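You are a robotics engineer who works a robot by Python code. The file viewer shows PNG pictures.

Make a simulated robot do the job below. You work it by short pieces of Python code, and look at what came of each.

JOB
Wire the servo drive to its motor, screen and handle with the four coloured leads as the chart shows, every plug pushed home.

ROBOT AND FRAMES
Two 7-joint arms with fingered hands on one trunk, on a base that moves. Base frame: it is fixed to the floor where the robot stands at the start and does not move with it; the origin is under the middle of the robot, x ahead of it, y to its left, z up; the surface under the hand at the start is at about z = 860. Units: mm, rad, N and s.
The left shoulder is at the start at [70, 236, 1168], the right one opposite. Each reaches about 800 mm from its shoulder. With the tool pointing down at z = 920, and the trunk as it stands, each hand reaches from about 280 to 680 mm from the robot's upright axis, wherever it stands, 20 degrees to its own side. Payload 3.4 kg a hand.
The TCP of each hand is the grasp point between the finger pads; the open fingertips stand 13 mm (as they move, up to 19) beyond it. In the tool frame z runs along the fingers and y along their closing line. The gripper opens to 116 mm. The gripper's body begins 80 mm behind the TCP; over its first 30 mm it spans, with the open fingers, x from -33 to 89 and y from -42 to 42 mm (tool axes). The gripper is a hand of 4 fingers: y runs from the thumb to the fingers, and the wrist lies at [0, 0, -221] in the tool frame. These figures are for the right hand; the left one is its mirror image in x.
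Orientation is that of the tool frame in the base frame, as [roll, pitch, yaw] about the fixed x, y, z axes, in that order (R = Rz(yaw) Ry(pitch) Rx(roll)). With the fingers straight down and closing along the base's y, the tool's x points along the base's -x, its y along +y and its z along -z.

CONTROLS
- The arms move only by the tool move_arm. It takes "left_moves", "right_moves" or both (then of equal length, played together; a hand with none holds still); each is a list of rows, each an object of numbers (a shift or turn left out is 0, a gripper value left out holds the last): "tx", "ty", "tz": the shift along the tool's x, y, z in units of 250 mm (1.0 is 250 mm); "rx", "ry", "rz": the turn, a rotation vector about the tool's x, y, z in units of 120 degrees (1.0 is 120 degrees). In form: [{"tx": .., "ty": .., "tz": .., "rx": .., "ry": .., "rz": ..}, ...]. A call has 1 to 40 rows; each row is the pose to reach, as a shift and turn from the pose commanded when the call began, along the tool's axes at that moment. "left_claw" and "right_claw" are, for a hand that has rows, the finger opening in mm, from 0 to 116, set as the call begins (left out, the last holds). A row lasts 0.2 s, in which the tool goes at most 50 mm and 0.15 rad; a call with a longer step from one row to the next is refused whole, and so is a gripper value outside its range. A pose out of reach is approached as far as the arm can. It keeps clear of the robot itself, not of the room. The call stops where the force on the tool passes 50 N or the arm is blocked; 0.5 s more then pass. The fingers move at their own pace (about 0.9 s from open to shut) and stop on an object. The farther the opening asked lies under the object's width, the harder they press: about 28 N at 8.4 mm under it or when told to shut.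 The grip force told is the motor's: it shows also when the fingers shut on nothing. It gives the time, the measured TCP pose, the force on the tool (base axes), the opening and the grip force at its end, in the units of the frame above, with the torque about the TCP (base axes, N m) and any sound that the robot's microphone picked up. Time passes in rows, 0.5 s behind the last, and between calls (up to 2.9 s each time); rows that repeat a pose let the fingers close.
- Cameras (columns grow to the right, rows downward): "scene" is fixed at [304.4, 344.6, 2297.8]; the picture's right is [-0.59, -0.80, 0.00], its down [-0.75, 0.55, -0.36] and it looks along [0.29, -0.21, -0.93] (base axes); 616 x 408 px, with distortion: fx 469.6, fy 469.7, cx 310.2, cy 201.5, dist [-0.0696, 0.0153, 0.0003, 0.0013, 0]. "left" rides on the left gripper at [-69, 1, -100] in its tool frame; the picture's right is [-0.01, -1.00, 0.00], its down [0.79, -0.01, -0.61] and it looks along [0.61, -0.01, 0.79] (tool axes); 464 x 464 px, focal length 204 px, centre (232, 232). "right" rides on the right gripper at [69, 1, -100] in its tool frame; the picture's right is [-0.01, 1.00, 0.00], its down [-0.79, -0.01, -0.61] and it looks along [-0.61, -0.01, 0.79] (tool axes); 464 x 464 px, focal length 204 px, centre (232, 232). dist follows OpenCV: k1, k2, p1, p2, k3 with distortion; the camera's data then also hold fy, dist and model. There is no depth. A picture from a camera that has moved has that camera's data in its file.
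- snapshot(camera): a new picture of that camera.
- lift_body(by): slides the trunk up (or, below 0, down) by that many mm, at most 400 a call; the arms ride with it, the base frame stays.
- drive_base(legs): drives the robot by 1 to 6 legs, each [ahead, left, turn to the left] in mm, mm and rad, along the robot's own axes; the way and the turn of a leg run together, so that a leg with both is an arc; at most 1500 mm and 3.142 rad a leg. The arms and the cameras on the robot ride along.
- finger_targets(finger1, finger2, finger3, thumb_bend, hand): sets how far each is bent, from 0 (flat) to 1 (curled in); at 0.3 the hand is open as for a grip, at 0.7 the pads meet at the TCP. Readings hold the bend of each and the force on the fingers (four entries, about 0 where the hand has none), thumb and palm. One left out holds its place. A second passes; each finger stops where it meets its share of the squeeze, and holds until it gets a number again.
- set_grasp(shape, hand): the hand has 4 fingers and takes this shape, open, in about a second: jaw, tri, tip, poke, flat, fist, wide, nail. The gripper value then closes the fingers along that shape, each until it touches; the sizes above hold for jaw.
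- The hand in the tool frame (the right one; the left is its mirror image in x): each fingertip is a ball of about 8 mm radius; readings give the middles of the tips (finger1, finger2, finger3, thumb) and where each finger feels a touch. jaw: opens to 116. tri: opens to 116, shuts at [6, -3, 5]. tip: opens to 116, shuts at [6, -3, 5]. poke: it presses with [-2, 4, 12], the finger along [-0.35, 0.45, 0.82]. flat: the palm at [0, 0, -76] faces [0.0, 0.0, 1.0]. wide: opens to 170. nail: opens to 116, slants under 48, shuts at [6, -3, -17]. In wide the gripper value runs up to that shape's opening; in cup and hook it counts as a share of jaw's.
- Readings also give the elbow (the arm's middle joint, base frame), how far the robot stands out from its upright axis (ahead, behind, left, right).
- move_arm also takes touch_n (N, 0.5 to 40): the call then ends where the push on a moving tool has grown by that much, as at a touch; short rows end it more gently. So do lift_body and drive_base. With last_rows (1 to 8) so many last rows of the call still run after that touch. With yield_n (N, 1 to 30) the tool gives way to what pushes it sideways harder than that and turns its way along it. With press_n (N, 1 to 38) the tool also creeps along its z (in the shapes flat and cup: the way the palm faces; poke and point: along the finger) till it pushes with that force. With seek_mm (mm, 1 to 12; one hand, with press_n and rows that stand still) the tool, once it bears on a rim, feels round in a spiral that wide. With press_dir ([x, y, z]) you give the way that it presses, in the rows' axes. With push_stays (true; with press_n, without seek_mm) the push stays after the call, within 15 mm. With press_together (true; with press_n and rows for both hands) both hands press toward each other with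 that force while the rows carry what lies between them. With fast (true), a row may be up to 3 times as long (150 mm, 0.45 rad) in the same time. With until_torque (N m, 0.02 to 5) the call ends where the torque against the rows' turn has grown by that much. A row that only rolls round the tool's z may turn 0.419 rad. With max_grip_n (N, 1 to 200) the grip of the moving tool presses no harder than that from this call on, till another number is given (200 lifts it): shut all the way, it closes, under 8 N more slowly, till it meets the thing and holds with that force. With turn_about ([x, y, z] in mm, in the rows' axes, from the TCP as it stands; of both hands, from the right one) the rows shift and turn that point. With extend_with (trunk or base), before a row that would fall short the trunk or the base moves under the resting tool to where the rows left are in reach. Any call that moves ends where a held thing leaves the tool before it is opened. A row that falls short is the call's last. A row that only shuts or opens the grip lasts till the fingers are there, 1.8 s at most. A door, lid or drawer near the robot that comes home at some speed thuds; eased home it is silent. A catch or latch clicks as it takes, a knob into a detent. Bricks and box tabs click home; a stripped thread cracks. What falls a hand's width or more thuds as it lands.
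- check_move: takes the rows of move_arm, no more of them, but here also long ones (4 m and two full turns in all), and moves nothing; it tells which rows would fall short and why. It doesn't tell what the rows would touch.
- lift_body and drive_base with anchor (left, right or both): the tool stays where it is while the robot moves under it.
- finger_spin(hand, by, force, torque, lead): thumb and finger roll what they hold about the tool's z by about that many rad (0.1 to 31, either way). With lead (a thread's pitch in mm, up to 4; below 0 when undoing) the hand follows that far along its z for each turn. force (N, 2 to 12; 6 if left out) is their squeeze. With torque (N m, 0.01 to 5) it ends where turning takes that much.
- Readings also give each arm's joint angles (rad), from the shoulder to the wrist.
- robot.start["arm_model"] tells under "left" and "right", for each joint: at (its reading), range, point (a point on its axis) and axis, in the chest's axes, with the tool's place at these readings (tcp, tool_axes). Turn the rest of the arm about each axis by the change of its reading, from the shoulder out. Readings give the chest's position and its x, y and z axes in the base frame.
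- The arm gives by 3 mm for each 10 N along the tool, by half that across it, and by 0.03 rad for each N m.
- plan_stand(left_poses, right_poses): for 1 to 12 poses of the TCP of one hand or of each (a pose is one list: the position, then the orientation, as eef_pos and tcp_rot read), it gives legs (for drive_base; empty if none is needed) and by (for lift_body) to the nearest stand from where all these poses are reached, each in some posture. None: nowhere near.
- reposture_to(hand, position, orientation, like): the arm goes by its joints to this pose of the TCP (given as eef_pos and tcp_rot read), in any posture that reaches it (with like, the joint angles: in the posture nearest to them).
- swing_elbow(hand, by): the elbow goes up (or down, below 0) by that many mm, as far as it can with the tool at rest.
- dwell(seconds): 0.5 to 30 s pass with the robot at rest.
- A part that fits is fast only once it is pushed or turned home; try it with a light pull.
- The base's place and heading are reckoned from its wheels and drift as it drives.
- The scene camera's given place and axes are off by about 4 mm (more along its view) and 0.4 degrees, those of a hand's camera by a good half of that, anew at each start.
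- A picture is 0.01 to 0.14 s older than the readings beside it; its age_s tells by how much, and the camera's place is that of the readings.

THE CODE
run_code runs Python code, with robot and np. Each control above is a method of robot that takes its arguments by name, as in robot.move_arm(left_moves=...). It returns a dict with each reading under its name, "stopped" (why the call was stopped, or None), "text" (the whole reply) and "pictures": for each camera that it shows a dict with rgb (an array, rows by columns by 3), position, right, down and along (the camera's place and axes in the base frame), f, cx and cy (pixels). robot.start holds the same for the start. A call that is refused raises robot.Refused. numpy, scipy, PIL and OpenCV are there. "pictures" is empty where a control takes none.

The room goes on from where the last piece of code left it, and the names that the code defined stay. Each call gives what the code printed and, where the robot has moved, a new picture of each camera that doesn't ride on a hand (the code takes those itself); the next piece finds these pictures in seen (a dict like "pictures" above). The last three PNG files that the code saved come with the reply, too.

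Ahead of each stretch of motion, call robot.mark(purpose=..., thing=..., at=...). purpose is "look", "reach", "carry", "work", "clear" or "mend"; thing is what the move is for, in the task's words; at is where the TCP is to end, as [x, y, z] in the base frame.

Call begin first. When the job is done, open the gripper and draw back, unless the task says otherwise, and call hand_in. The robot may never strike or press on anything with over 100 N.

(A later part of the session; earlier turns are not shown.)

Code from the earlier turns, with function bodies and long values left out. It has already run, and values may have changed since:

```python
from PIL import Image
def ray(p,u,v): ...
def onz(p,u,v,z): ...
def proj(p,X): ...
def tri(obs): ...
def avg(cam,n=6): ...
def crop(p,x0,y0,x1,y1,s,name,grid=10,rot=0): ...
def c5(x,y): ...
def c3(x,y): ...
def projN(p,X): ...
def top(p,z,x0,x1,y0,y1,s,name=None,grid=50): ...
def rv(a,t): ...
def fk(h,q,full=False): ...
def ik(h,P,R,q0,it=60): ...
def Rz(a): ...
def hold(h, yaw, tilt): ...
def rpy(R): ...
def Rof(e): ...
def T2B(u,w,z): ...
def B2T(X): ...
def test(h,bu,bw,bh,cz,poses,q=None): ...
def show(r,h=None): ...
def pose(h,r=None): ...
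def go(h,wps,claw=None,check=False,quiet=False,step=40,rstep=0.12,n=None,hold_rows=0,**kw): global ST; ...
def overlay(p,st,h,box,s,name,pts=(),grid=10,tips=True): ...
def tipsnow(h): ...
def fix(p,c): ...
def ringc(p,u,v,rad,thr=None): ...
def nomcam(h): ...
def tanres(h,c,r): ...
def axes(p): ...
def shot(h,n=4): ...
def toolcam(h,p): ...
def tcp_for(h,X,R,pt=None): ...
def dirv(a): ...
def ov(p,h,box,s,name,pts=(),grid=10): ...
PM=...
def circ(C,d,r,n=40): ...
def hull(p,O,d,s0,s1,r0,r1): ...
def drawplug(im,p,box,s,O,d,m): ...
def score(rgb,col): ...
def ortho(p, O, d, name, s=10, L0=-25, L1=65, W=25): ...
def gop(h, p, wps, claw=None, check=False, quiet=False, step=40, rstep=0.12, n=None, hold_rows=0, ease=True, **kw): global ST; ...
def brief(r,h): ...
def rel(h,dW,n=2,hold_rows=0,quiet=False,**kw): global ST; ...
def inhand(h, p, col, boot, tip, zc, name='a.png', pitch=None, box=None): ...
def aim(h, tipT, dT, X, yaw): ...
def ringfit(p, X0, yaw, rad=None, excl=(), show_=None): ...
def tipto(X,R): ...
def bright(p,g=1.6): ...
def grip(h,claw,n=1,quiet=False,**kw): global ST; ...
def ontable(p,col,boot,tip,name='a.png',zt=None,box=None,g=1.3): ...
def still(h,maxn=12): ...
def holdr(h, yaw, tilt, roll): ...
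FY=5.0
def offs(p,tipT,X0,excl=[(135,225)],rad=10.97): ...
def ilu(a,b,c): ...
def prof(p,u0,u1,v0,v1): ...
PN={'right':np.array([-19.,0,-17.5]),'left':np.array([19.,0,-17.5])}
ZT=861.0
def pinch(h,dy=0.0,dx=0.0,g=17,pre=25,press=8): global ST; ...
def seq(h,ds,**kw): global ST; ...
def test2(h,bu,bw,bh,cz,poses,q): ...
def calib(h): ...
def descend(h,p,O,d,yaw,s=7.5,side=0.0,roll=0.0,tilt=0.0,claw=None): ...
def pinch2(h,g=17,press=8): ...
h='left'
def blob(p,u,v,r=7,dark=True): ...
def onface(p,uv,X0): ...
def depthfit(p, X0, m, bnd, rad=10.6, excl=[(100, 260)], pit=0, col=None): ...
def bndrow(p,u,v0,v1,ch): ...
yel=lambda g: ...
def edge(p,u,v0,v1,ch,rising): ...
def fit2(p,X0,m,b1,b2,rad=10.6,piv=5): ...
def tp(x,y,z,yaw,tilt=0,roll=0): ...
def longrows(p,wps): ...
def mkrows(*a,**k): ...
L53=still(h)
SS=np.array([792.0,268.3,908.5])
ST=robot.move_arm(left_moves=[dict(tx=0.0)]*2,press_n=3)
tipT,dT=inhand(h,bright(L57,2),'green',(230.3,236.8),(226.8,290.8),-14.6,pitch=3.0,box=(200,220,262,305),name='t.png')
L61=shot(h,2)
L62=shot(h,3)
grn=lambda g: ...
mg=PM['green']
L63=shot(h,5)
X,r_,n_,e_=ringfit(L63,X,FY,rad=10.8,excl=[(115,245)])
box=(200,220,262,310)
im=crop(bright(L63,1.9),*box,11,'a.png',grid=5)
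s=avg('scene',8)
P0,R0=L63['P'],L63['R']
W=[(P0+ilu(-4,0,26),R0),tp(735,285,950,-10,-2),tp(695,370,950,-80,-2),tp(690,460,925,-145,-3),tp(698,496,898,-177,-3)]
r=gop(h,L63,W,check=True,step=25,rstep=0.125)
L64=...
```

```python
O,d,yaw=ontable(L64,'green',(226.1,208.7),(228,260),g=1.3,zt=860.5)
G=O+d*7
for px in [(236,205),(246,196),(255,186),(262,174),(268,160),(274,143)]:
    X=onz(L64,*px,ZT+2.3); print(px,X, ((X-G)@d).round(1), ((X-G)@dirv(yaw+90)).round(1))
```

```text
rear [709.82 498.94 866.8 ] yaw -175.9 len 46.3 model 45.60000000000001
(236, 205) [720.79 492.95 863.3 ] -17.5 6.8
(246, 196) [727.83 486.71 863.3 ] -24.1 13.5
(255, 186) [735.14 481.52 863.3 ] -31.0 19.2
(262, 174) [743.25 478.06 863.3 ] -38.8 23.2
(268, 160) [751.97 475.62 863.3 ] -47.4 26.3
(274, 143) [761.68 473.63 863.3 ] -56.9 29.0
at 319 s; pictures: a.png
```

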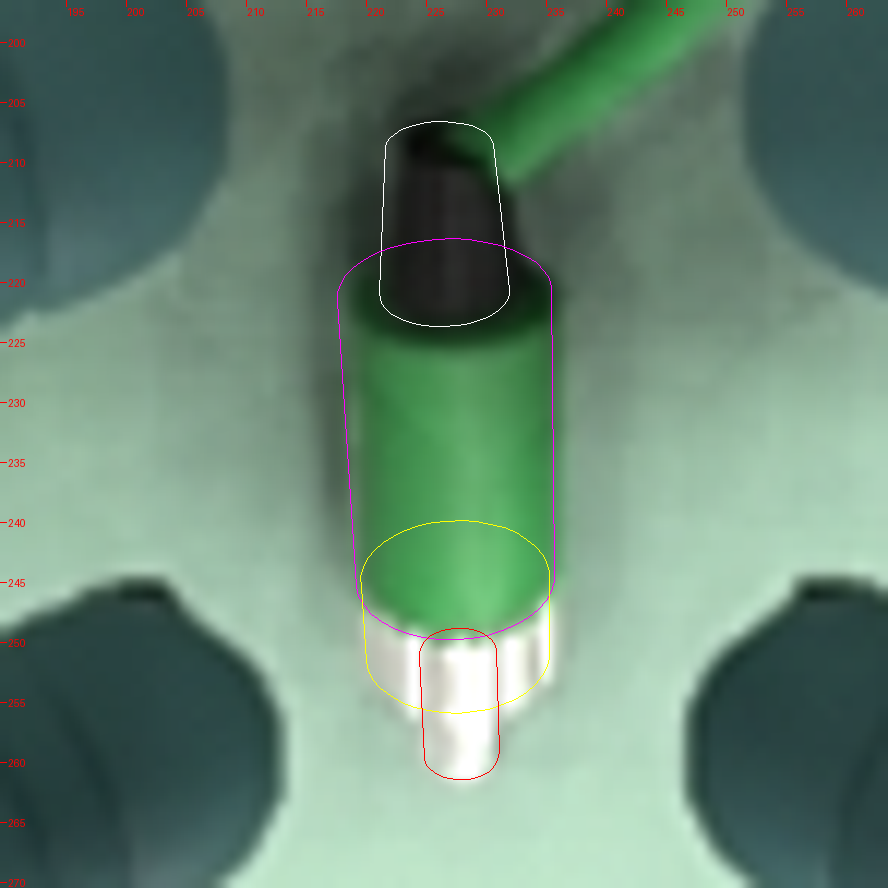

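```python
Rg=holdr(h,yaw+2,-3,0); G=O+d*7.3+dirv(yaw+90)*-0.7; G[2]=ZT+9.2
gop(h,L64,[(tcp_for(h,G+[0,0,14],Rg,PN[h]),Rg),(tcp_for(h,G+[0,0,-5],Rg,PN[h]),Rg)],step=3.5,touch_n=2.0,ease=False,claw=16.8)
L65=shot(h,1); L65=shot(h,2); print('pinch',L65['P']+L65['R']@PN[h],G)
ov(bright(L65,1.4),h,(140,130,340,330),5,'b.png')
```

```text
stopped: stopped in row 11 (left hand): the force on the tool changed by as much as was asked; the commanded pose now lies on the row's line, as far along as the tool got | t 321.9
   left_eef_pos: [719.7, 500.6, 853.9]
   left_tcp_rot: [-3.139, 0.05, -3.032]
   left_wrist_force: [0.2, -0.5, 0.8]
   left_moment: [-0.01, 0.02, -0.01]
   left_finger_force: 0.1
   left_bend: [0.7, 0.7, 0.7, 0.48]
   left_finger forces: [0.1, 0.1, 0.2, 0.1, 0.0, 0.0]
   left_fingertips: [[-19.3, 17.3, -17.3], [20.0, 15.8, -17.0], [19.9, -16.0, -17.2], [-18.5, -15.4, -17.1]]
   left_joint angles: [0.768, 1.161, -1.073, 1.424, -1.843, 1.229, -1.332]
   stopped in row 11 (left hand): the force on the tool changed by as much as was asked; the commanded pose now lies on the row's line, as far along as the tool got
pinch [700.46 498.28 869.6 ] [702.49 499.12 870.2 ]
at 322 s; pictures: scene, b.png
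```

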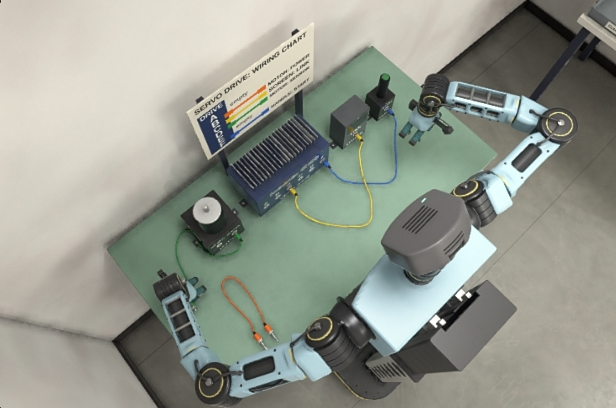

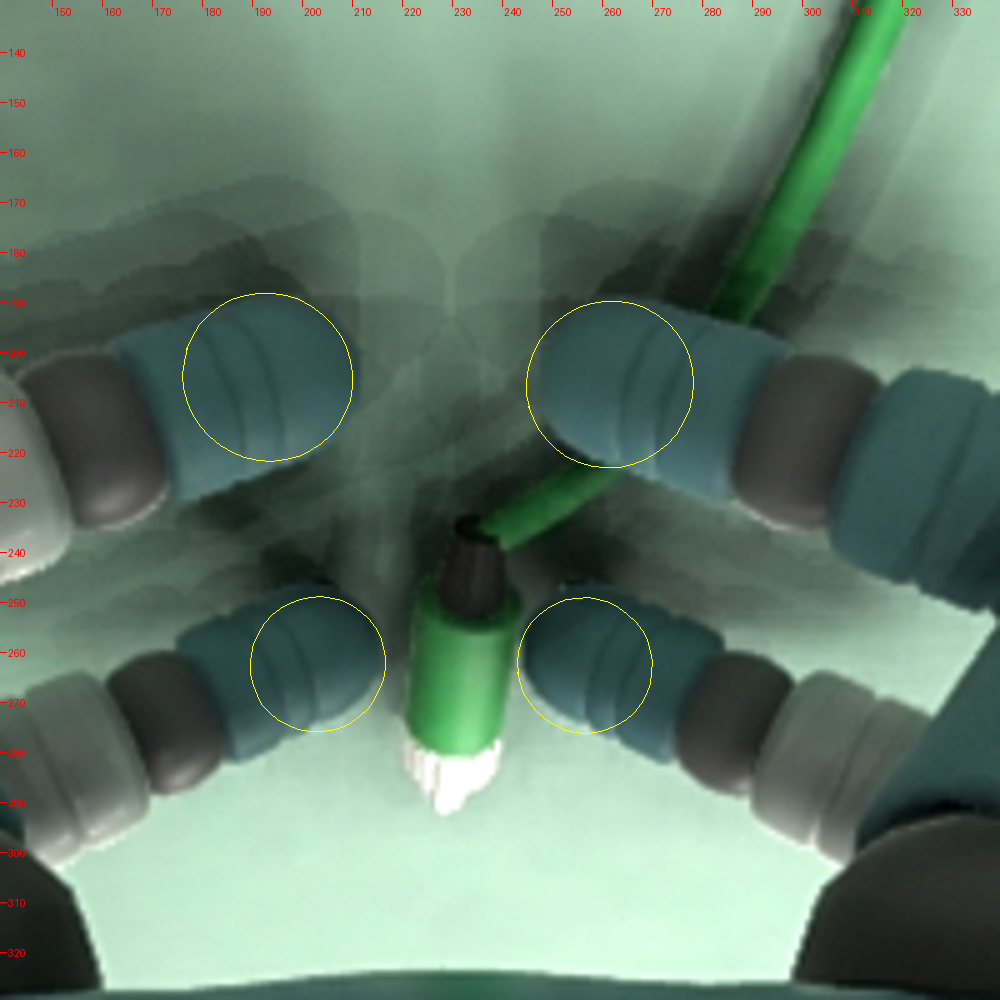

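```python
ST=robot.move_arm(left_moves=[dict(rz=a/120) for a in (1,2,2.5)],turn_about=[19,0,-17],press_n=3); print(ST['stopped'],ST['left_eef_pos'],ST['left_finger forces'],ST.get('left_touch'))
L66=pinch2(h,g=15,press=8)
ov(bright(L66,1.4),h,(140,130,340,330),5,'b.png')
crop(bright(L66,1.2),200,220,262,305,11,'a.png',grid=5)
```

```text
None [719.8, 499.6, 851.8] [0.0, 1.3, 2.0, 0.0, 0.0, 0.0] [None, [23.3, 13.2, -9.5], [22.4, -13.8, -8.7], None]
None [0.0, 5.9, 5.8, 0.0, 0.0, 0.0] [[-19.6, 6.6, -18.4], [18.3, 11.6, -18.1], [19.5, -12.0, -18.2], [-19.4, -5.5, -18.0]] [None, [20.1, 6.9, -15.9], [19.2, -7.3, -16.4], None]
stopped: None | t 326.6
   left_eef_pos: [721.1, 499.2, 851.3]
   left_tcp_rot: [-3.142, 0.045, -3.077]
   left_wrist_force: [-1.6, 1.6, 8.3]
   left_mean force: [-0.74, 0.7, 5.95]
   left_moment: [-0.01, 0.15, -0.02]
   left_finger_force: 15.5
   left_bend: [0.77, 0.74, 0.73, 0.55]
   left_finger forces: [0.0, 18.8, 17.5, 0.1, 0.0, 0.1]
   left_fingertips: [[-18.8, 5.7, -19.3], [18.5, 11.1, -18.7], [19.0, -10.3, -19.2], [-18.4, -5.2, -19.1]]
   left_touch: [-, [19.7, 6.9, -16.9], [19.2, -6.5, -17.0], -]
   left_joint angles: [0.771, 1.147, -1.077, 1.405, -1.843, 1.234, -1.382]
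   opening 1.3
at 327 s; pictures: scene, b.png, a.png
```

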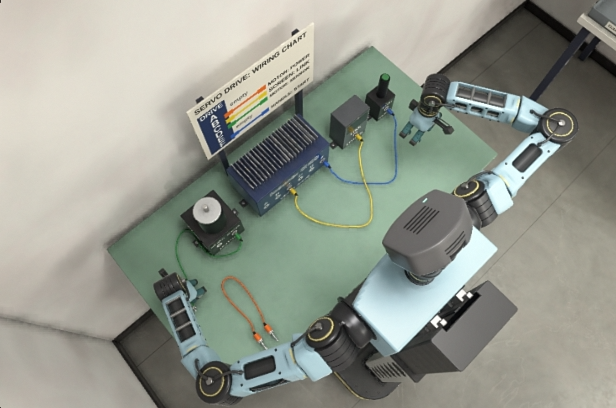

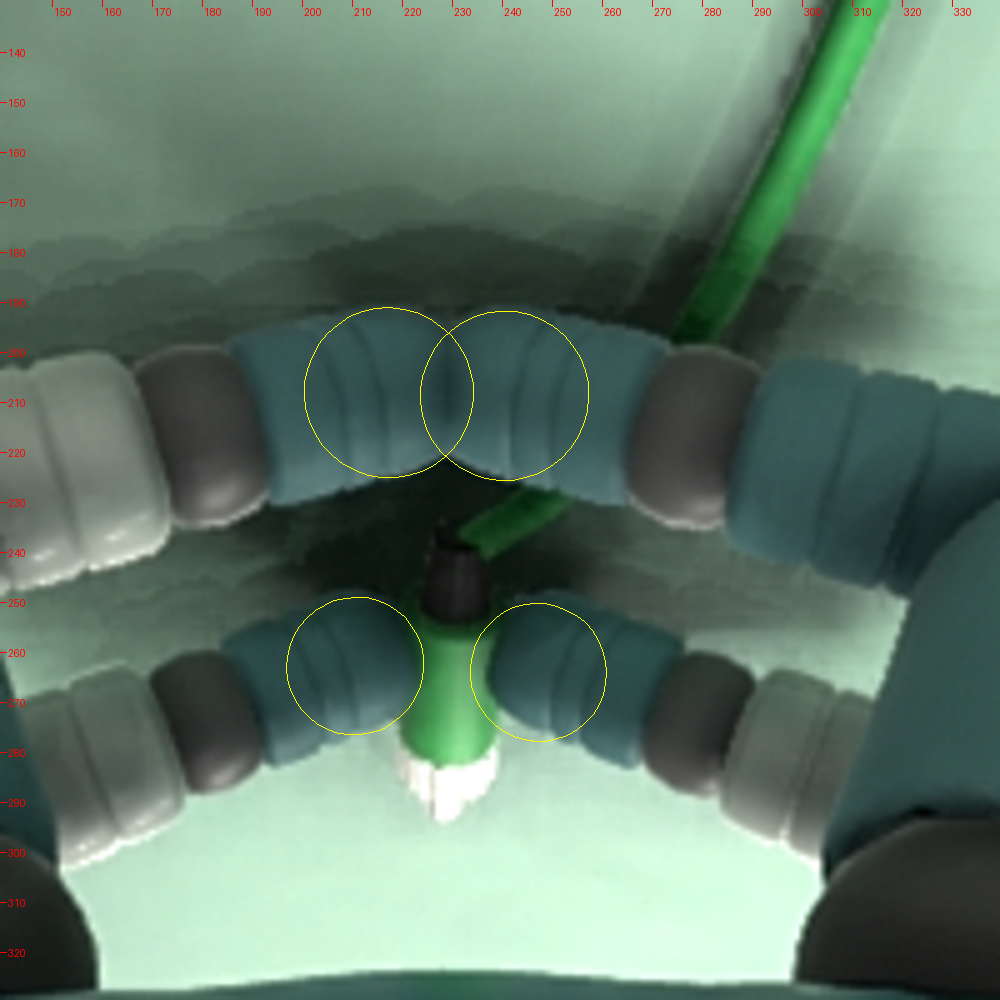

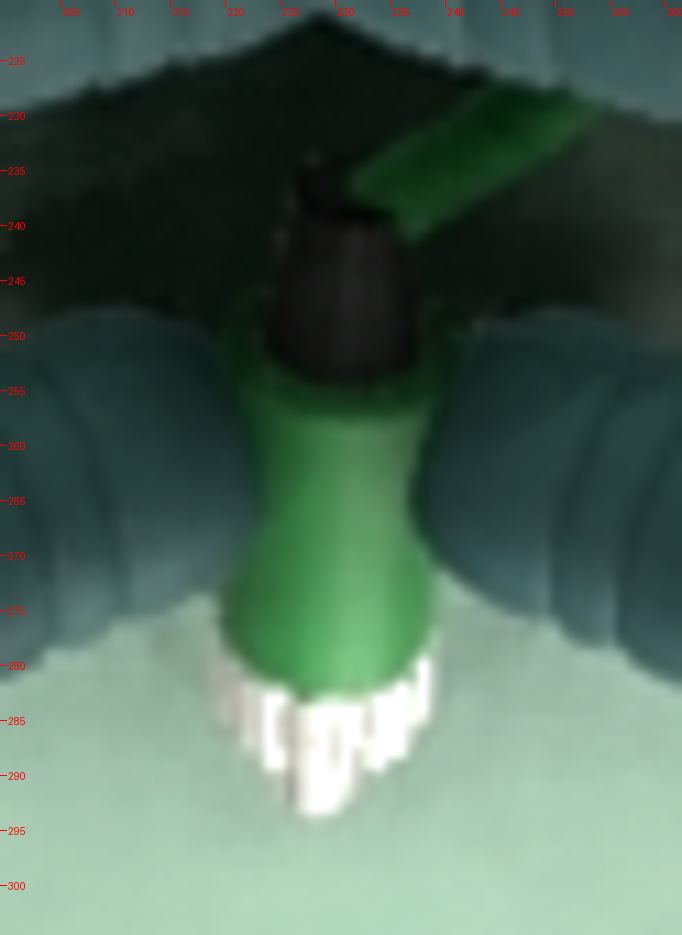

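```python
uv=blob(L53,43,295,r=9); A_=onz(L53,*uv,908.5); print('A',uv,A_)
uv=blob(L63,24,278,r=9); A2=onz(L63,*uv,908.5); print('A',uv,A2)
SD=(A_+A2)/2+dirv(FY-90)*144; print('D',SD)
nT=L66['R'].T@[0,0,-1.]; pt=np.degrees(np.arctan2(nT[0],nT[2])); print(pt)
tipT,dT=inhand(h,bright(L66),'green',(231.0,237.0),(228.4,291.3),-15.3,pitch=pt+0.5,box=(200,220,262,305),name='t.png')
def aimr(tipT,dT,X,roll):
    P,R=aim(h,tipT,dT,X,FY); R=rv(dirv(FY),np.radians(roll))@R; return np.array(X)-R@tipT,R
P1,R1=aimr(tipT,dT,SD-dirv(FY)*22+[0,0,3.5],3); print(P1,rpy(R1))
P0,R0=L66['P'],L66['R']
W=[(P0+[0,0,10],R0),(P0+[-2,-2,32],R0),tp(690,440,930,-145,-3),tp(680,320,938,-105,-3),tp(690,170,938,-70,-3),tp(712,45,932,-30,-3),tp(738,-3,918,-3,-3,2),(P1,R1)]
r=gop(h,L66,W,check=True,step=20,rstep=0.125,n=38)
rows=mkrows(P0,R0,W,20,0.125,n=38); V=np.array([[r_[k] for k in ('tx','ty','tz','rx','ry','rz')] for r_ in rows]); print(np.linalg.norm(np.diff(V[:,:3],axis=0),axis=1).max()*250,np.linalg.norm(np.diff(V[:,3:],axis=0),axis=1).max()*2.094)
```

```text
A (np.float64(42.6960339987768), np.float64(294.32562297112923)) [804.21 137.68 908.5 ]
A (np.float64(23.974693280542702), np.float64(277.1993014488002)) [803.11 138.4  908.5 ]
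D [816.21  -5.41 908.5 ]
2.6894326503908075
pitch by length 3.4 len 45.8 tip [ 48.32   0.87 -16.93] dir [ 1.    0.04 -0.06] pinch from body rear 6.8
[745.32 -11.79 897.75] [-3.09  0.05  0.13]
38 every row is in reach
17.223409269920634 0.10792400152189222
at 327 s; pictures: scene, t.png
```

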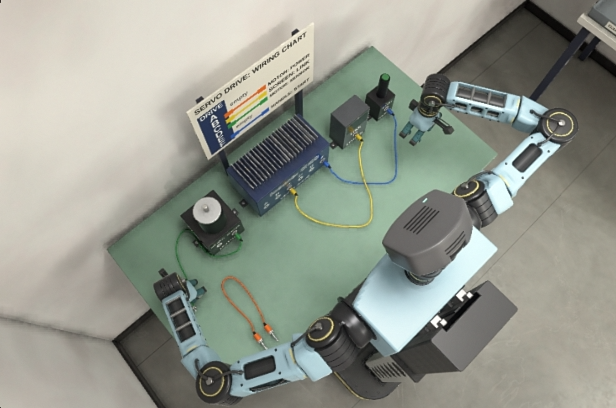

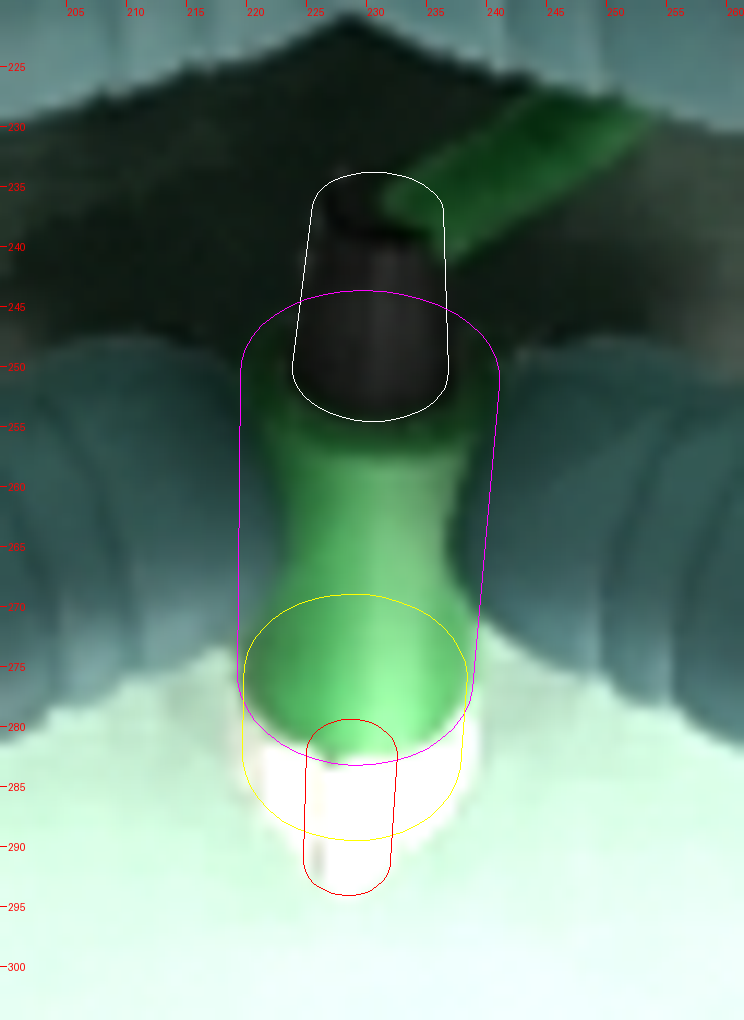

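```python
robot.mark(purpose='carry',thing='green lead, second plug to drive socket D',at=[float(x) for x in P1])
gop(h,L66,W,step=20,rstep=0.125,n=38,hold_rows=1)
L67=still(h)
crop(bright(L67,1.3),0,0,464,464,2,'a.png',grid=20)
crop(bright(L67,1.6),190,220,280,340,8,'b.png',grid=10)
```

```text
stopped: None | t 335.6
   left_eef_pos: [744.7, -12.2, 896.4]
   left_tcp_rot: [-3.086, 0.054, 0.123]
   left_wrist_force: [0.4, 0.5, -0.5]
   left_moment: [0.0, 0.0, 0.03]
   left_finger_force: 14.8
   left_bend: [0.77, 0.74, 0.73, 0.55]
   left_finger forces: [0.0, 11.2, 10.7, 0.0, 0.0, 0.0]
   left_fingertips: [[-18.8, 5.7, -19.3], [18.9, 10.8, -17.9], [19.2, -11.9, -19.4], [-18.4, -5.2, -19.1]]
   left_touch: [-, [18.7, 5.3, -17.1], [19.0, -6.1, -16.1], -]
   left_joint angles: [0.97, -0.115, -1.199, 1.129, -2.274, 1.726, 2.693]
still after 4 9.671478
at 336 s; pictures: scene, a.png, b.png
```

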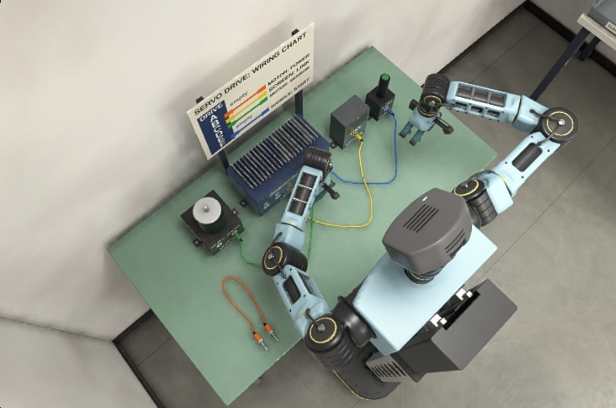

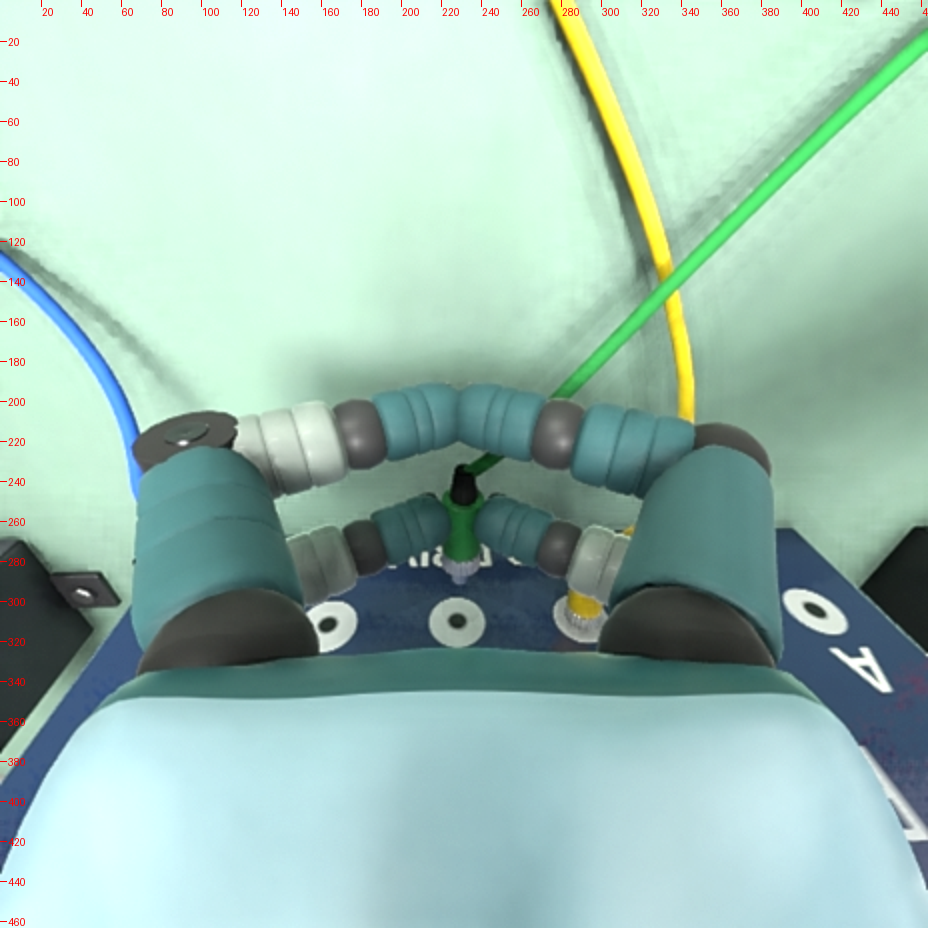

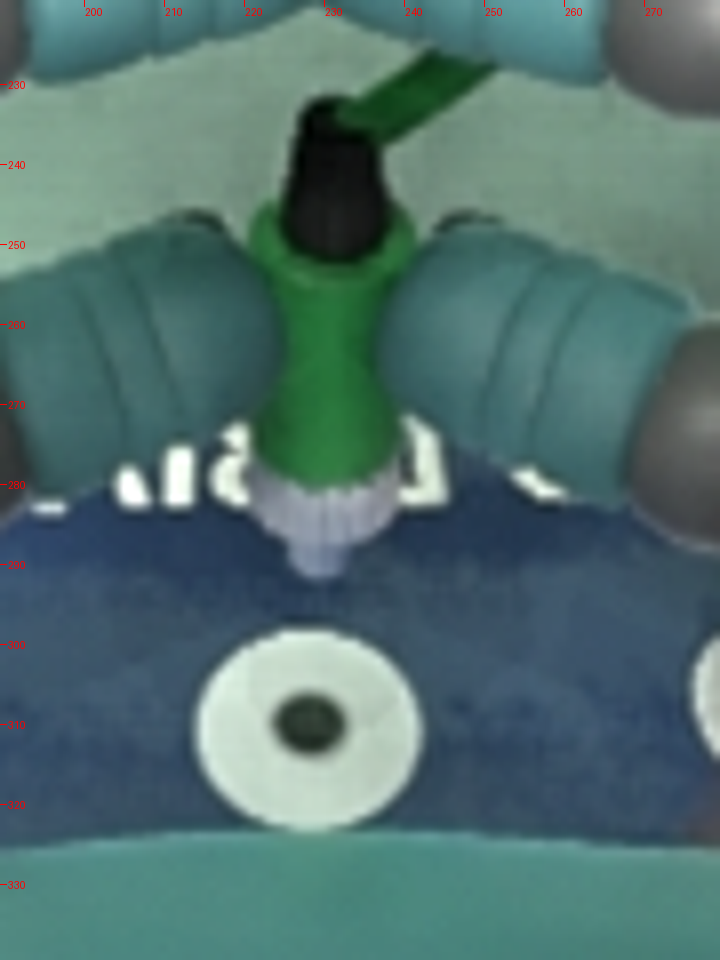

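```python
tipT,dT=inhand(h,bright(L67,1.8),'green',(231.0,234.9),(229.1,289.5),-14.3,pitch=3.2,box=(200,220,262,305),name='t.png')
X,o=offs(L67,tipT,SD,excl=[(0,20),(340,360)],rad=10.75)
hs=[blob(L67,*uv) for uv in [(164,311.5),(228,310),(406.5,304.5)]]
for dx in (-2,0,2):
    Q=[onface(L67,uv,SD+dirv(FY)*dx) for uv in hs]; print(dx,Q,np.linalg.norm(Q[0]-Q[2])/4)
```

```text
pitch by length 3.5 len 45.8 tip [ 47.71   0.4  -15.91] dir [ 1.    0.03 -0.06] pinch from body rear 7.5
ring [817.62  -4.67 907.86] n 63 rms 0.08 | tip: in, left, up [-25.46  -0.12   1.62]
-2 [array([818.29, -52.06, 910.52]), array([814.17,  -5.05, 910.31]), array([801.78, 136.58, 909.28])] 47.34136300164411
0 [array([820.33, -52.48, 909.14]), array([816.16,  -4.77, 908.93]), array([803.58, 138.99, 907.88])] 48.0521347367955
2 [array([822.37, -52.9 , 907.77]), array([818.14,  -4.48, 907.55]), array([805.37, 141.41, 906.49])] 48.76290647194687
at 336 s; pictures: t.png
```

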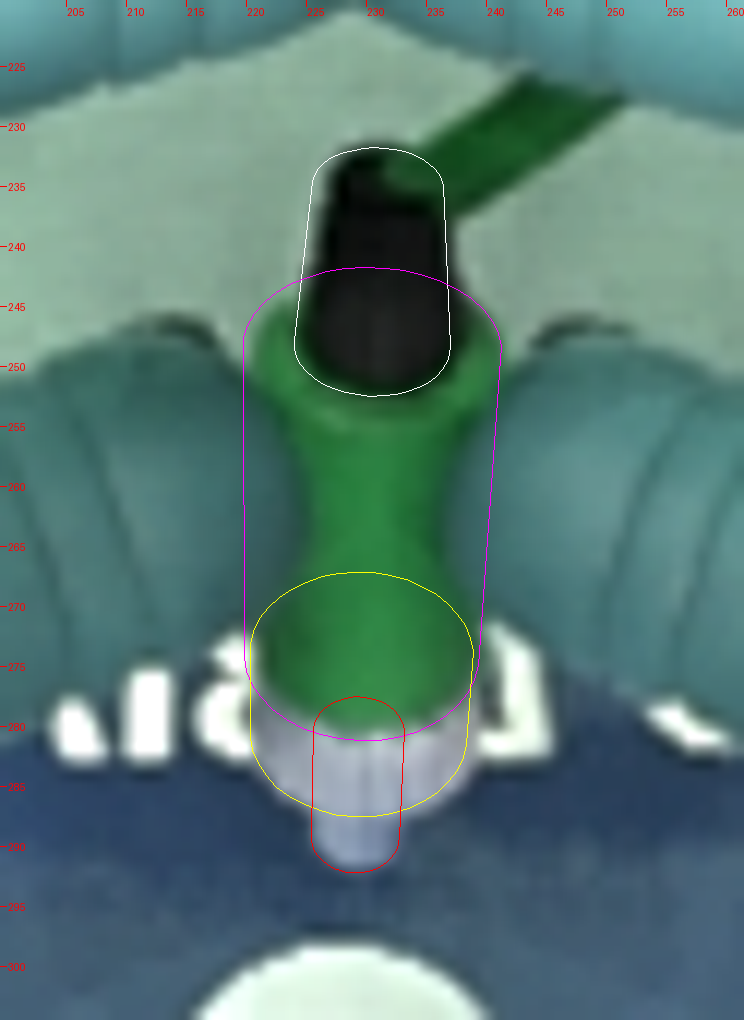

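```python
SD=np.array([816.3,-4.8,908.8])
P1,R1=aimr(tipT,dT,SD-dirv(FY)*4.0,3)
gop(h,L67,[(P1,R1)],n=5,hold_rows=1,touch_n=3)
L68=still(h)
X,o=offs(L68,tipT,SD,excl=[(120,240)],rad=10.65)
crop(bright(L68,1.6),200,220,262,323,10,'a.png',grid=5)
```

```text
stopped: None | t 337.0
   left_eef_pos: [764.1, -8.6, 895.2]
   left_tcp_rot: [-3.092, 0.051, 0.114]
   left_wrist_force: [0.1, -0.4, -0.4]
   left_moment: [-0.02, 0.02, -0.02]
   left_finger_force: 14.9
   left_bend: [0.77, 0.74, 0.73, 0.55]
   left_finger forces: [0.0, 11.0, 10.4, 0.0, 0.0, 0.1]
   left_fingertips: [[-18.8, 5.7, -19.3], [18.9, 10.8, -17.9], [19.2, -11.9, -19.4], [-18.4, -5.2, -19.1]]
   left_touch: [-, [18.9, 4.9, -17.3], [19.2, -7.5, -16.1], -]
   left_joint angles: [1.005, -0.148, -1.192, 1.021, -2.267, 1.689, 2.625]
still after 1 5.164688
ring [815.51  -5.06 908.57] n 47 rms 0.08 | tip: in, left, up [-5.34 -0.02 -0.43]
at 337 s; pictures: scene, a.png
```

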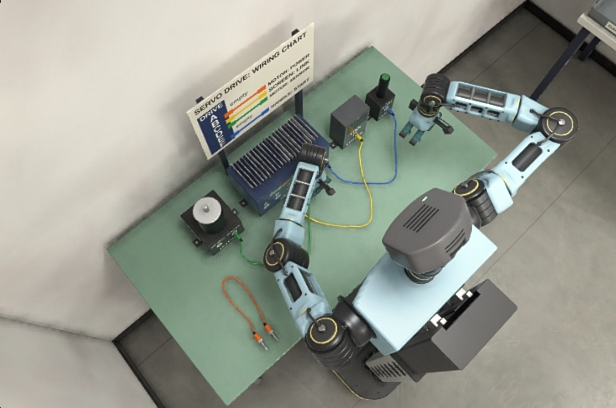

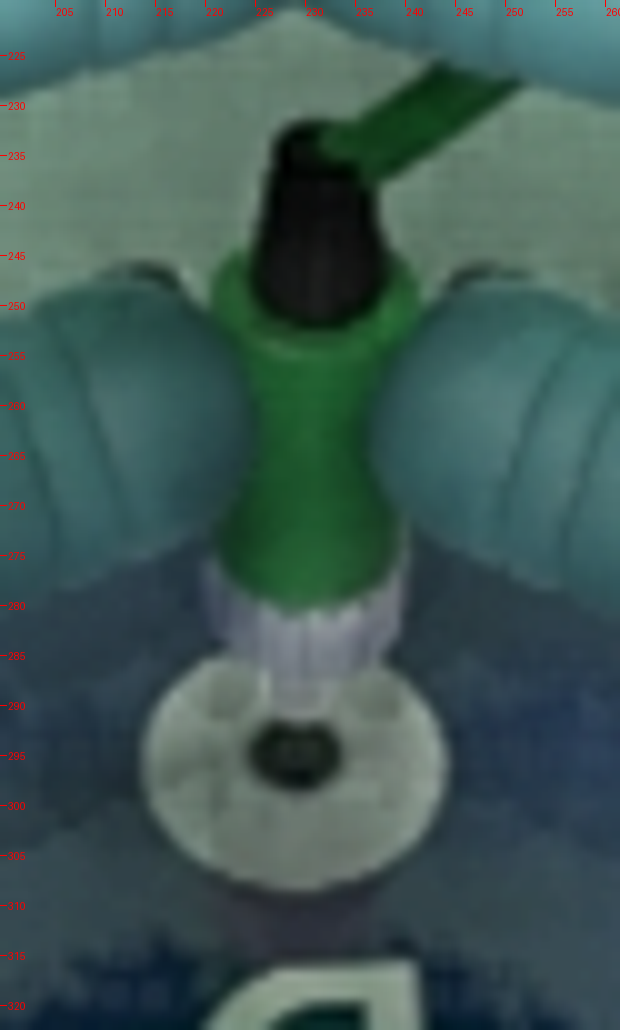

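```python
robot.mark(purpose='work',thing='green plug, push home in drive socket D',at=[float(x) for x in L68['P']+ilu(13.5,0,0)])
rel(h,ilu(4.4,0,0.3),n=3,hold_rows=1,touch_n=2.5)
L69=still(h)
X,o=offs(L69,tipT,X,excl=[(120,240)],rad=10.65)
crop(bright(L69,1.6),200,220,262,323,10,'a.png',grid=5)
if abs(o[1])<1.0 and abs(o[2]-0.1)<1.0 and ST['left_finger forces'][1]>5:
    D_=4.8-o[0]
    seq(h,[ilu(D_*f,-o[1]*0.7,-o[2]*0.7-0.4*f) for f in (.2,.4,.6,.8,1,1)],touch_n=8)
    L70=shot(h,2)
    X,o=offs(L70,tipT,X,excl=[(110,250)],rad=10.65)
    crop(bright(L70,1.6),200,220,262,323,10,'b.png',grid=5)
```

```text
stopped: None | t 338.1
   left_eef_pos: [768.4, -10.2, 895.0]
   left_tcp_rot: [-3.092, 0.051, 0.114]
   left_wrist_force: [-1.0, -0.4, -0.9]
   left_moment: [0.01, 0.03, -0.01]
   left_finger_force: 15.1
   left_bend: [0.77, 0.74, 0.73, 0.55]
   left_finger forces: [0.1, 10.9, 10.5, 0.1, 0.0, 0.0]
   left_fingertips: [[-18.8, 5.7, -19.3], [18.9, 10.8, -17.9], [19.2, -11.9, -19.4], [-18.4, -5.2, -19.1]]
   left_touch: [-, [18.7, 5.3, -15.5], [18.9, -7.2, -16.1], -]
   left_joint angles: [1.016, -0.161, -1.189, 0.988, -2.264, 1.681, 2.608]
still after 1 13.408798
ring [815.93  -4.87 909.86] n 38 rms 0.08 | tip: in, left, up [-0.35 -0.11  0.28]
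stopped: None | t 339.5
   left_eef_pos: [770.8, -9.2, 896.9]
   left_tcp_rot: [-3.092, 0.048, 0.111]
   left_wrist_force: [-4.9, -1.1, -0.2]
   left_moment: [0.02, -0.1, 0.01]
   left_finger_force: 14.8
   left_bend: [0.77, 0.74, 0.73, 0.55]
   left_finger forces: [0.1, 10.7, 10.6, 0.1, 0.0, 0.1]
   left_fingertips: [[-18.8, 5.7, -19.3], [18.9, 10.8, -17.9], [19.4, -10.8, -18.8], [-18.4, -5.2, -19.1]]
   left_touch: [-, [18.7, 5.2, -16.0], [18.9, -6.2, -16.7], -]
   left_joint angles: [1.025, -0.169, -1.187, 0.962, -2.264, 1.672, 2.594]
ring [815.06  -4.2  908.72] n 36 rms 0.1 | tip: in, left, up [ 2.49 -0.21  0.54]
at 340 s; pictures: scene, a.png, b.png
```

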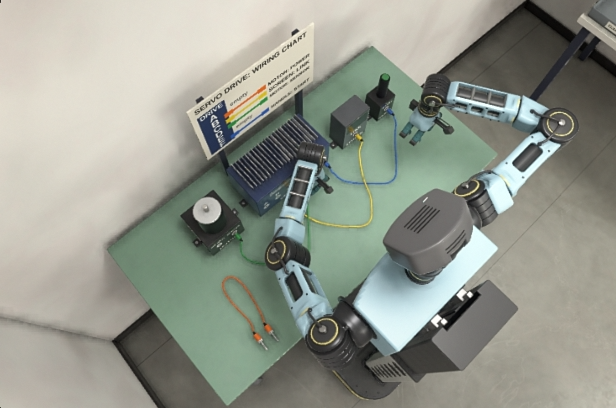

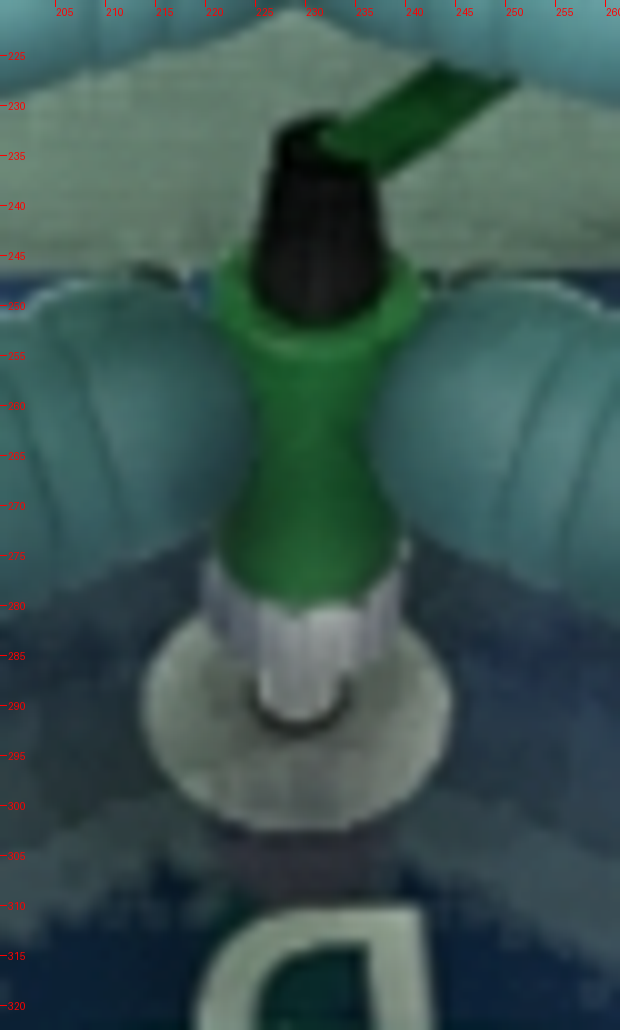

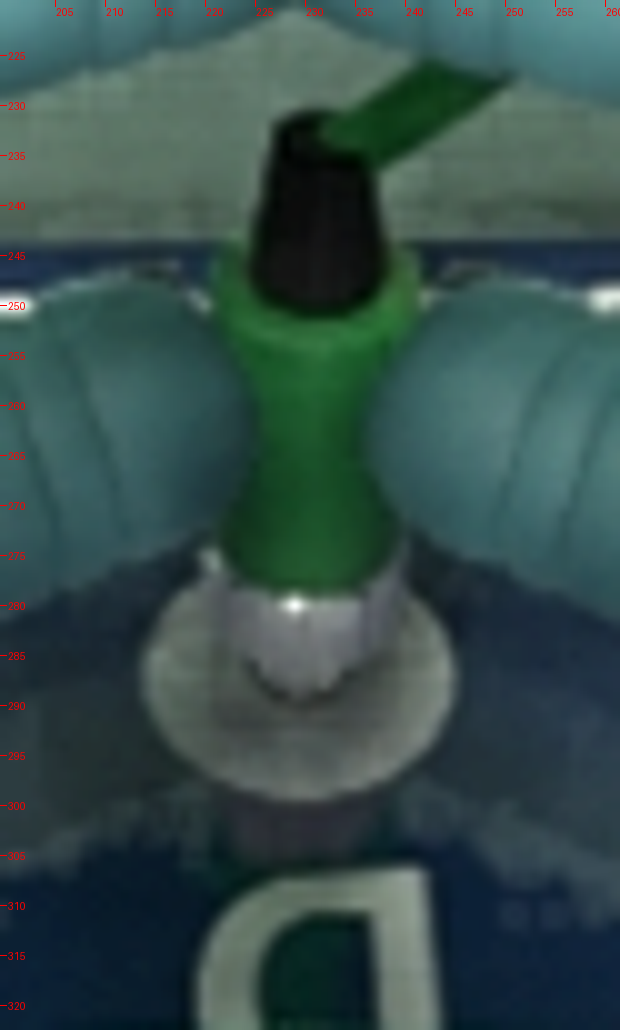

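```python
seq(h,[ilu(a,0,-0.3*a) for a in (1,2,3,4,4)],touch_n=7,max_grip_n=18)
L71=shot(h,2)
X,o=offs(L71,tipT,X,excl=[(105,255)],rad=10.65)
crop(bright(L71,1.6),200,220,262,323,10,'a.png',grid=5)
```

```text
stopped: stopped in row 5 (left hand): the force on the tool changed by as much as was asked; the commanded pose now lies on the row's line, as far along as the tool got | t 341.0
   left_eef_pos: [776.6, -9.9, 896.7]
   left_tcp_rot: [-3.091, 0.044, 0.114]
   left_wrist_force: [-0.9, 1.3, 3.2]
   left_moment: [-0.02, -0.09, -0.01]
   left_finger_force: 17.8
   left_bend: [0.77, 0.75, 0.74, 0.55]
   left_finger forces: [0.0, 12.6, 13.6, 0.0, 0.0, 0.0]
   left_fingertips: [[-19.5, 5.4, -19.0], [18.4, 8.7, -19.1], [19.3, -10.7, -18.8], [-18.4, -5.2, -19.1]]
   left_touch: [-, [23.5, 6.0, -10.2], [22.4, -6.5, -10.7], -]
   left_joint angles: [1.033, -0.18, -1.187, 0.935, -2.264, 1.663, 2.587]
   stopped in row 5 (left hand): the force on the tool changed by as much as was asked; the commanded pose now lies on the row's line, as far along as the tool got
ring [815.16  -4.55 909.25] n 35 rms 0.11 | tip: in, left, up [ 7.16 -0.66  0.96]
at 341 s; pictures: scene, a.png
```

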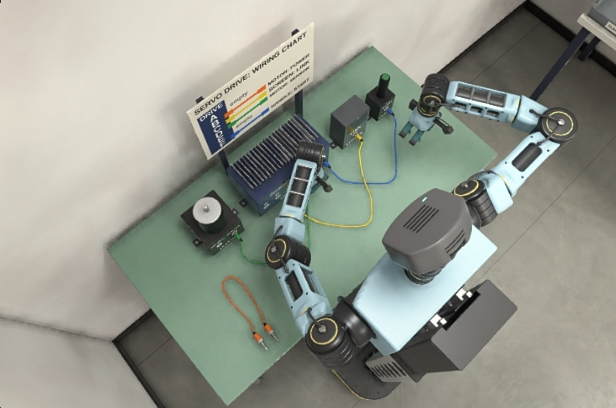

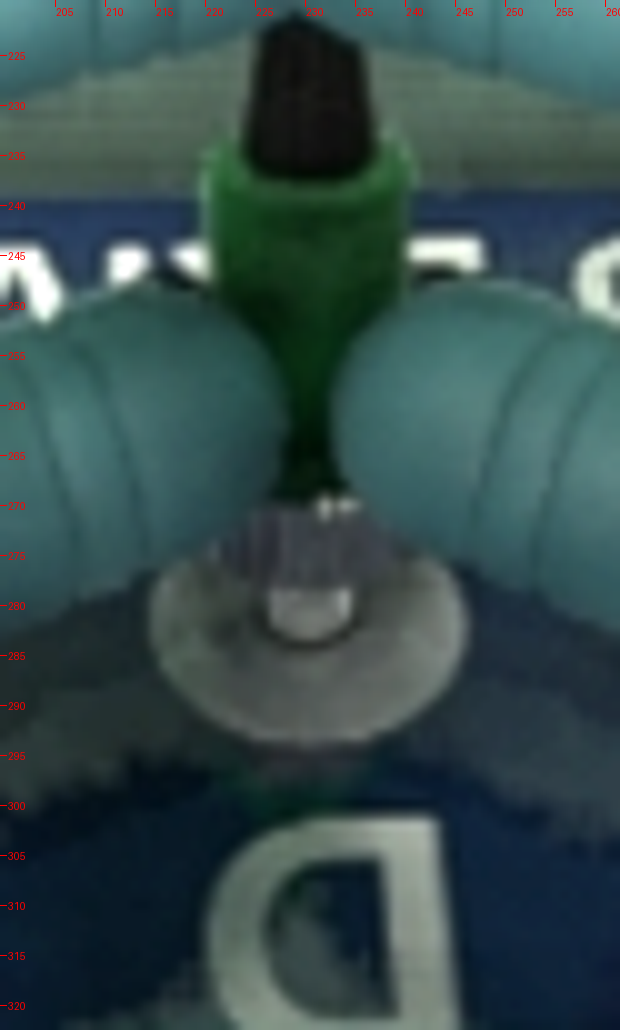

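```python
p=shot(h,6); L71=p
X,r_,n_,e_=ringfit(p,SD,FY,rad=10.65,excl=[(105,255)]); print(X,n_,e_,p['P'],rpy(p['R']))
mg=dict(PM['green']); mg.update(L=20.4,Lc=7.0,Lp=9.0)
ims=[]
for dep,pit in ((1,8),(1.5,12),(2,16)):
    dd=dirv(FY)*np.cos(np.radians(pit))+np.array([0,0,np.sin(np.radians(pit))])
    O=X-dd*(mg['L']+mg['Lc']+mg['Lp']-dep)
    box=(208,205,252,300); im=crop(bright(p,1.8),*box,10,'t.png',grid=5); drawplug(im,p,box,10,O,dd,mg); ims.append(im)
    print(pit,'rear in tool',p['R'].T@(O-p['P']),'boot',p['R'].T@(O-dd*9.6-p['P']),'dir',p['R'].T@dd)
W=Image.new('RGB',(sum(i.width for i in ims),ims[0].height)); x=0
for i in ims: W.paste(i,(x,0)); x+=i.width
W.save('a.png')
crop(bright(p,1.3),0,0,464,464,2,'b.png',grid=20)
```

```text
[815.06  -4.57 909.32] 33 0.11 [774.11  -9.07 896.69] [-3.09  0.05  0.12]
8 rear in tool [ 5.77 -1.11 -7.95] boot [-3.66 -1.3  -6.14] dir [ 0.98  0.02 -0.19]
12 rear in tool [ 6.8  -0.98 -5.67] boot [-2.48 -1.13 -3.21] dir [ 0.97  0.02 -0.26]
16 rear in tool [ 7.98 -0.84 -3.5 ] boot [-1.11 -0.96 -0.4 ] dir [ 0.95  0.01 -0.32]
at 341 s; pictures: t.png, a.png, b.png
```

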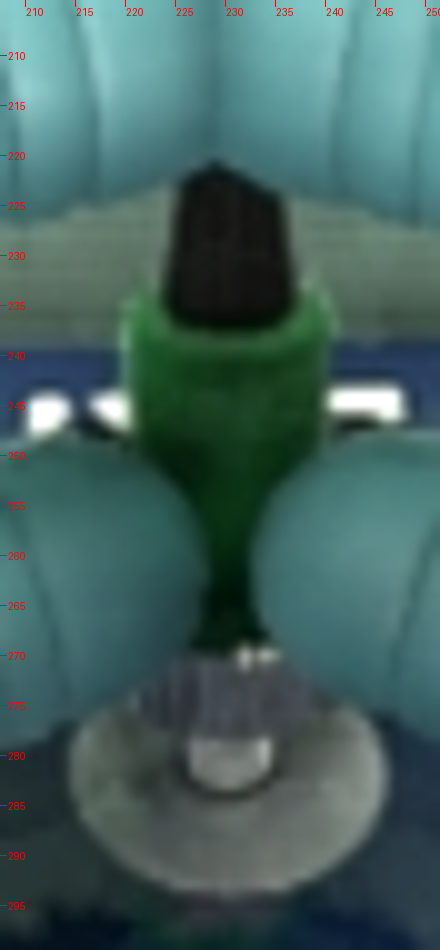

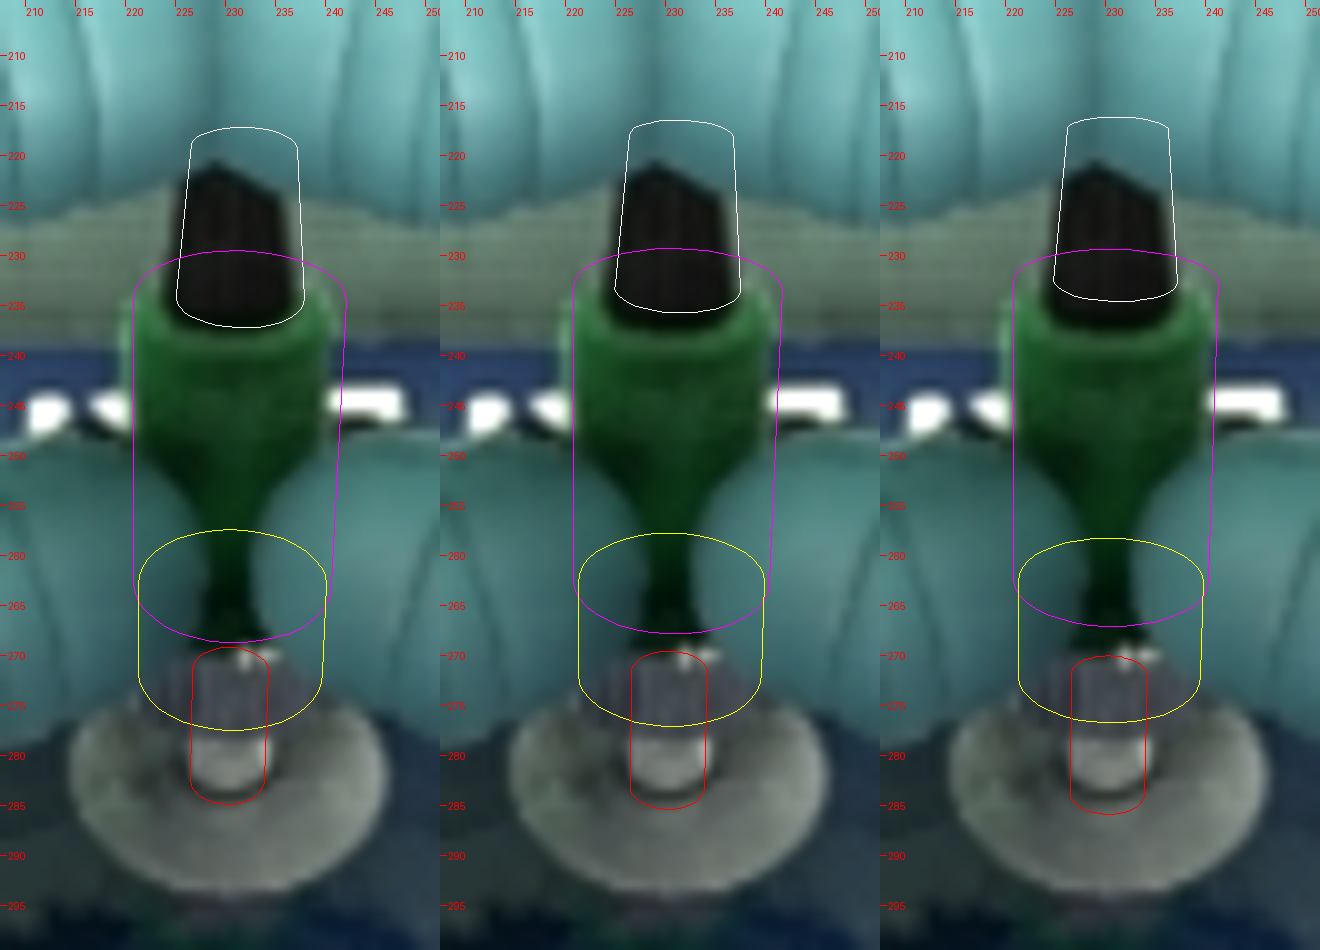

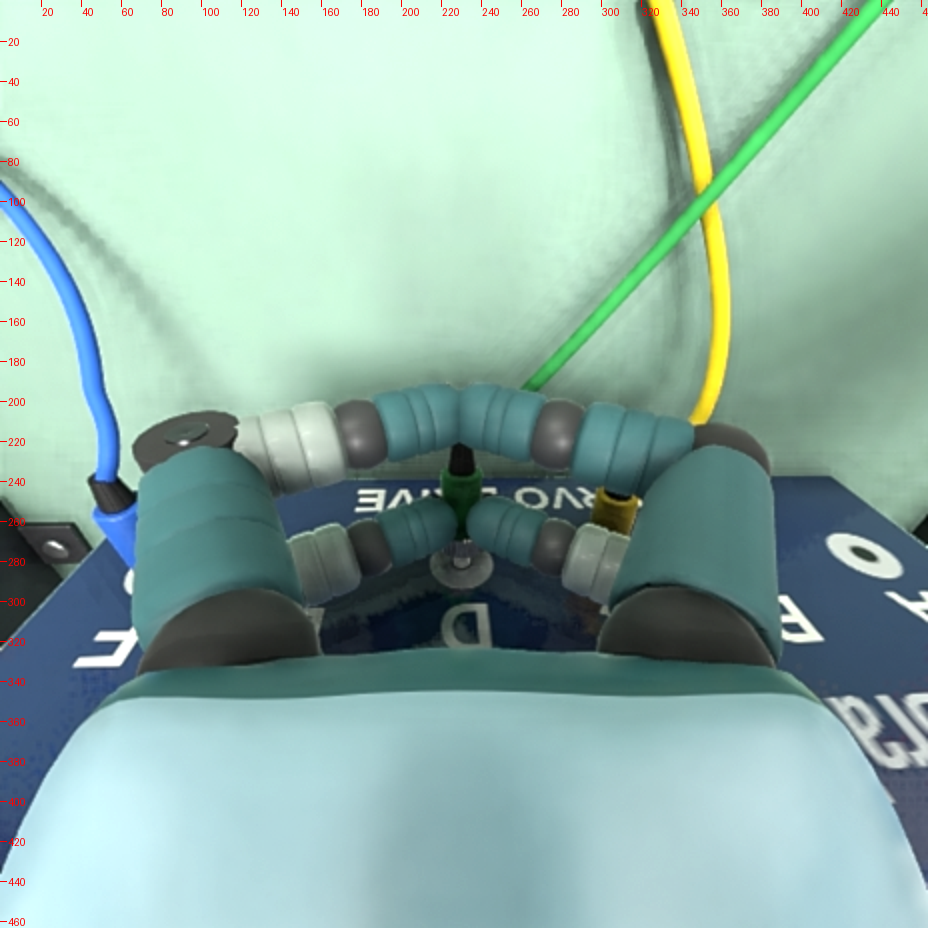

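```python
robot.mark(purpose='mend',thing='green plug in drive socket D, grip anew',at=[float(x) for x in L71['P']+ilu(-6,0,-7)])
grip(h,19,max_grip_n=200)
L72=still(h)
crop(bright(L72,1.6),190,195,272,305,9,'a.png',grid=5)
```

```text
stopped: None | t 342.1
   left_eef_pos: [774.5, -9.5, 895.7]
   left_tcp_rot: [-3.091, 0.051, 0.114]
   left_wrist_force: [0.4, 0.7, -0.7]
   left_mean force: [-0.09, 0.72, 1.49]
   left_moment: [0.02, -0.02, -0.01]
   left_finger_force: 0.1
   left_bend: [0.69, 0.68, 0.68, 0.48]
   left_finger forces: [0.1, 0.0, 0.0, 0.0, 0.0, 0.0]
   left_fingertips: [[-19.2, 16.8, -17.5], [19.4, 17.7, -18.2], [18.4, -18.0, -18.8], [-19.0, -16.6, -17.3]]
   left_joint angles: [1.031, -0.182, -1.187, 0.934, -2.262, 1.665, 2.583]
   opening 18.8
still after 1 4.3262177
at 342 s; pictures: scene, a.png
```

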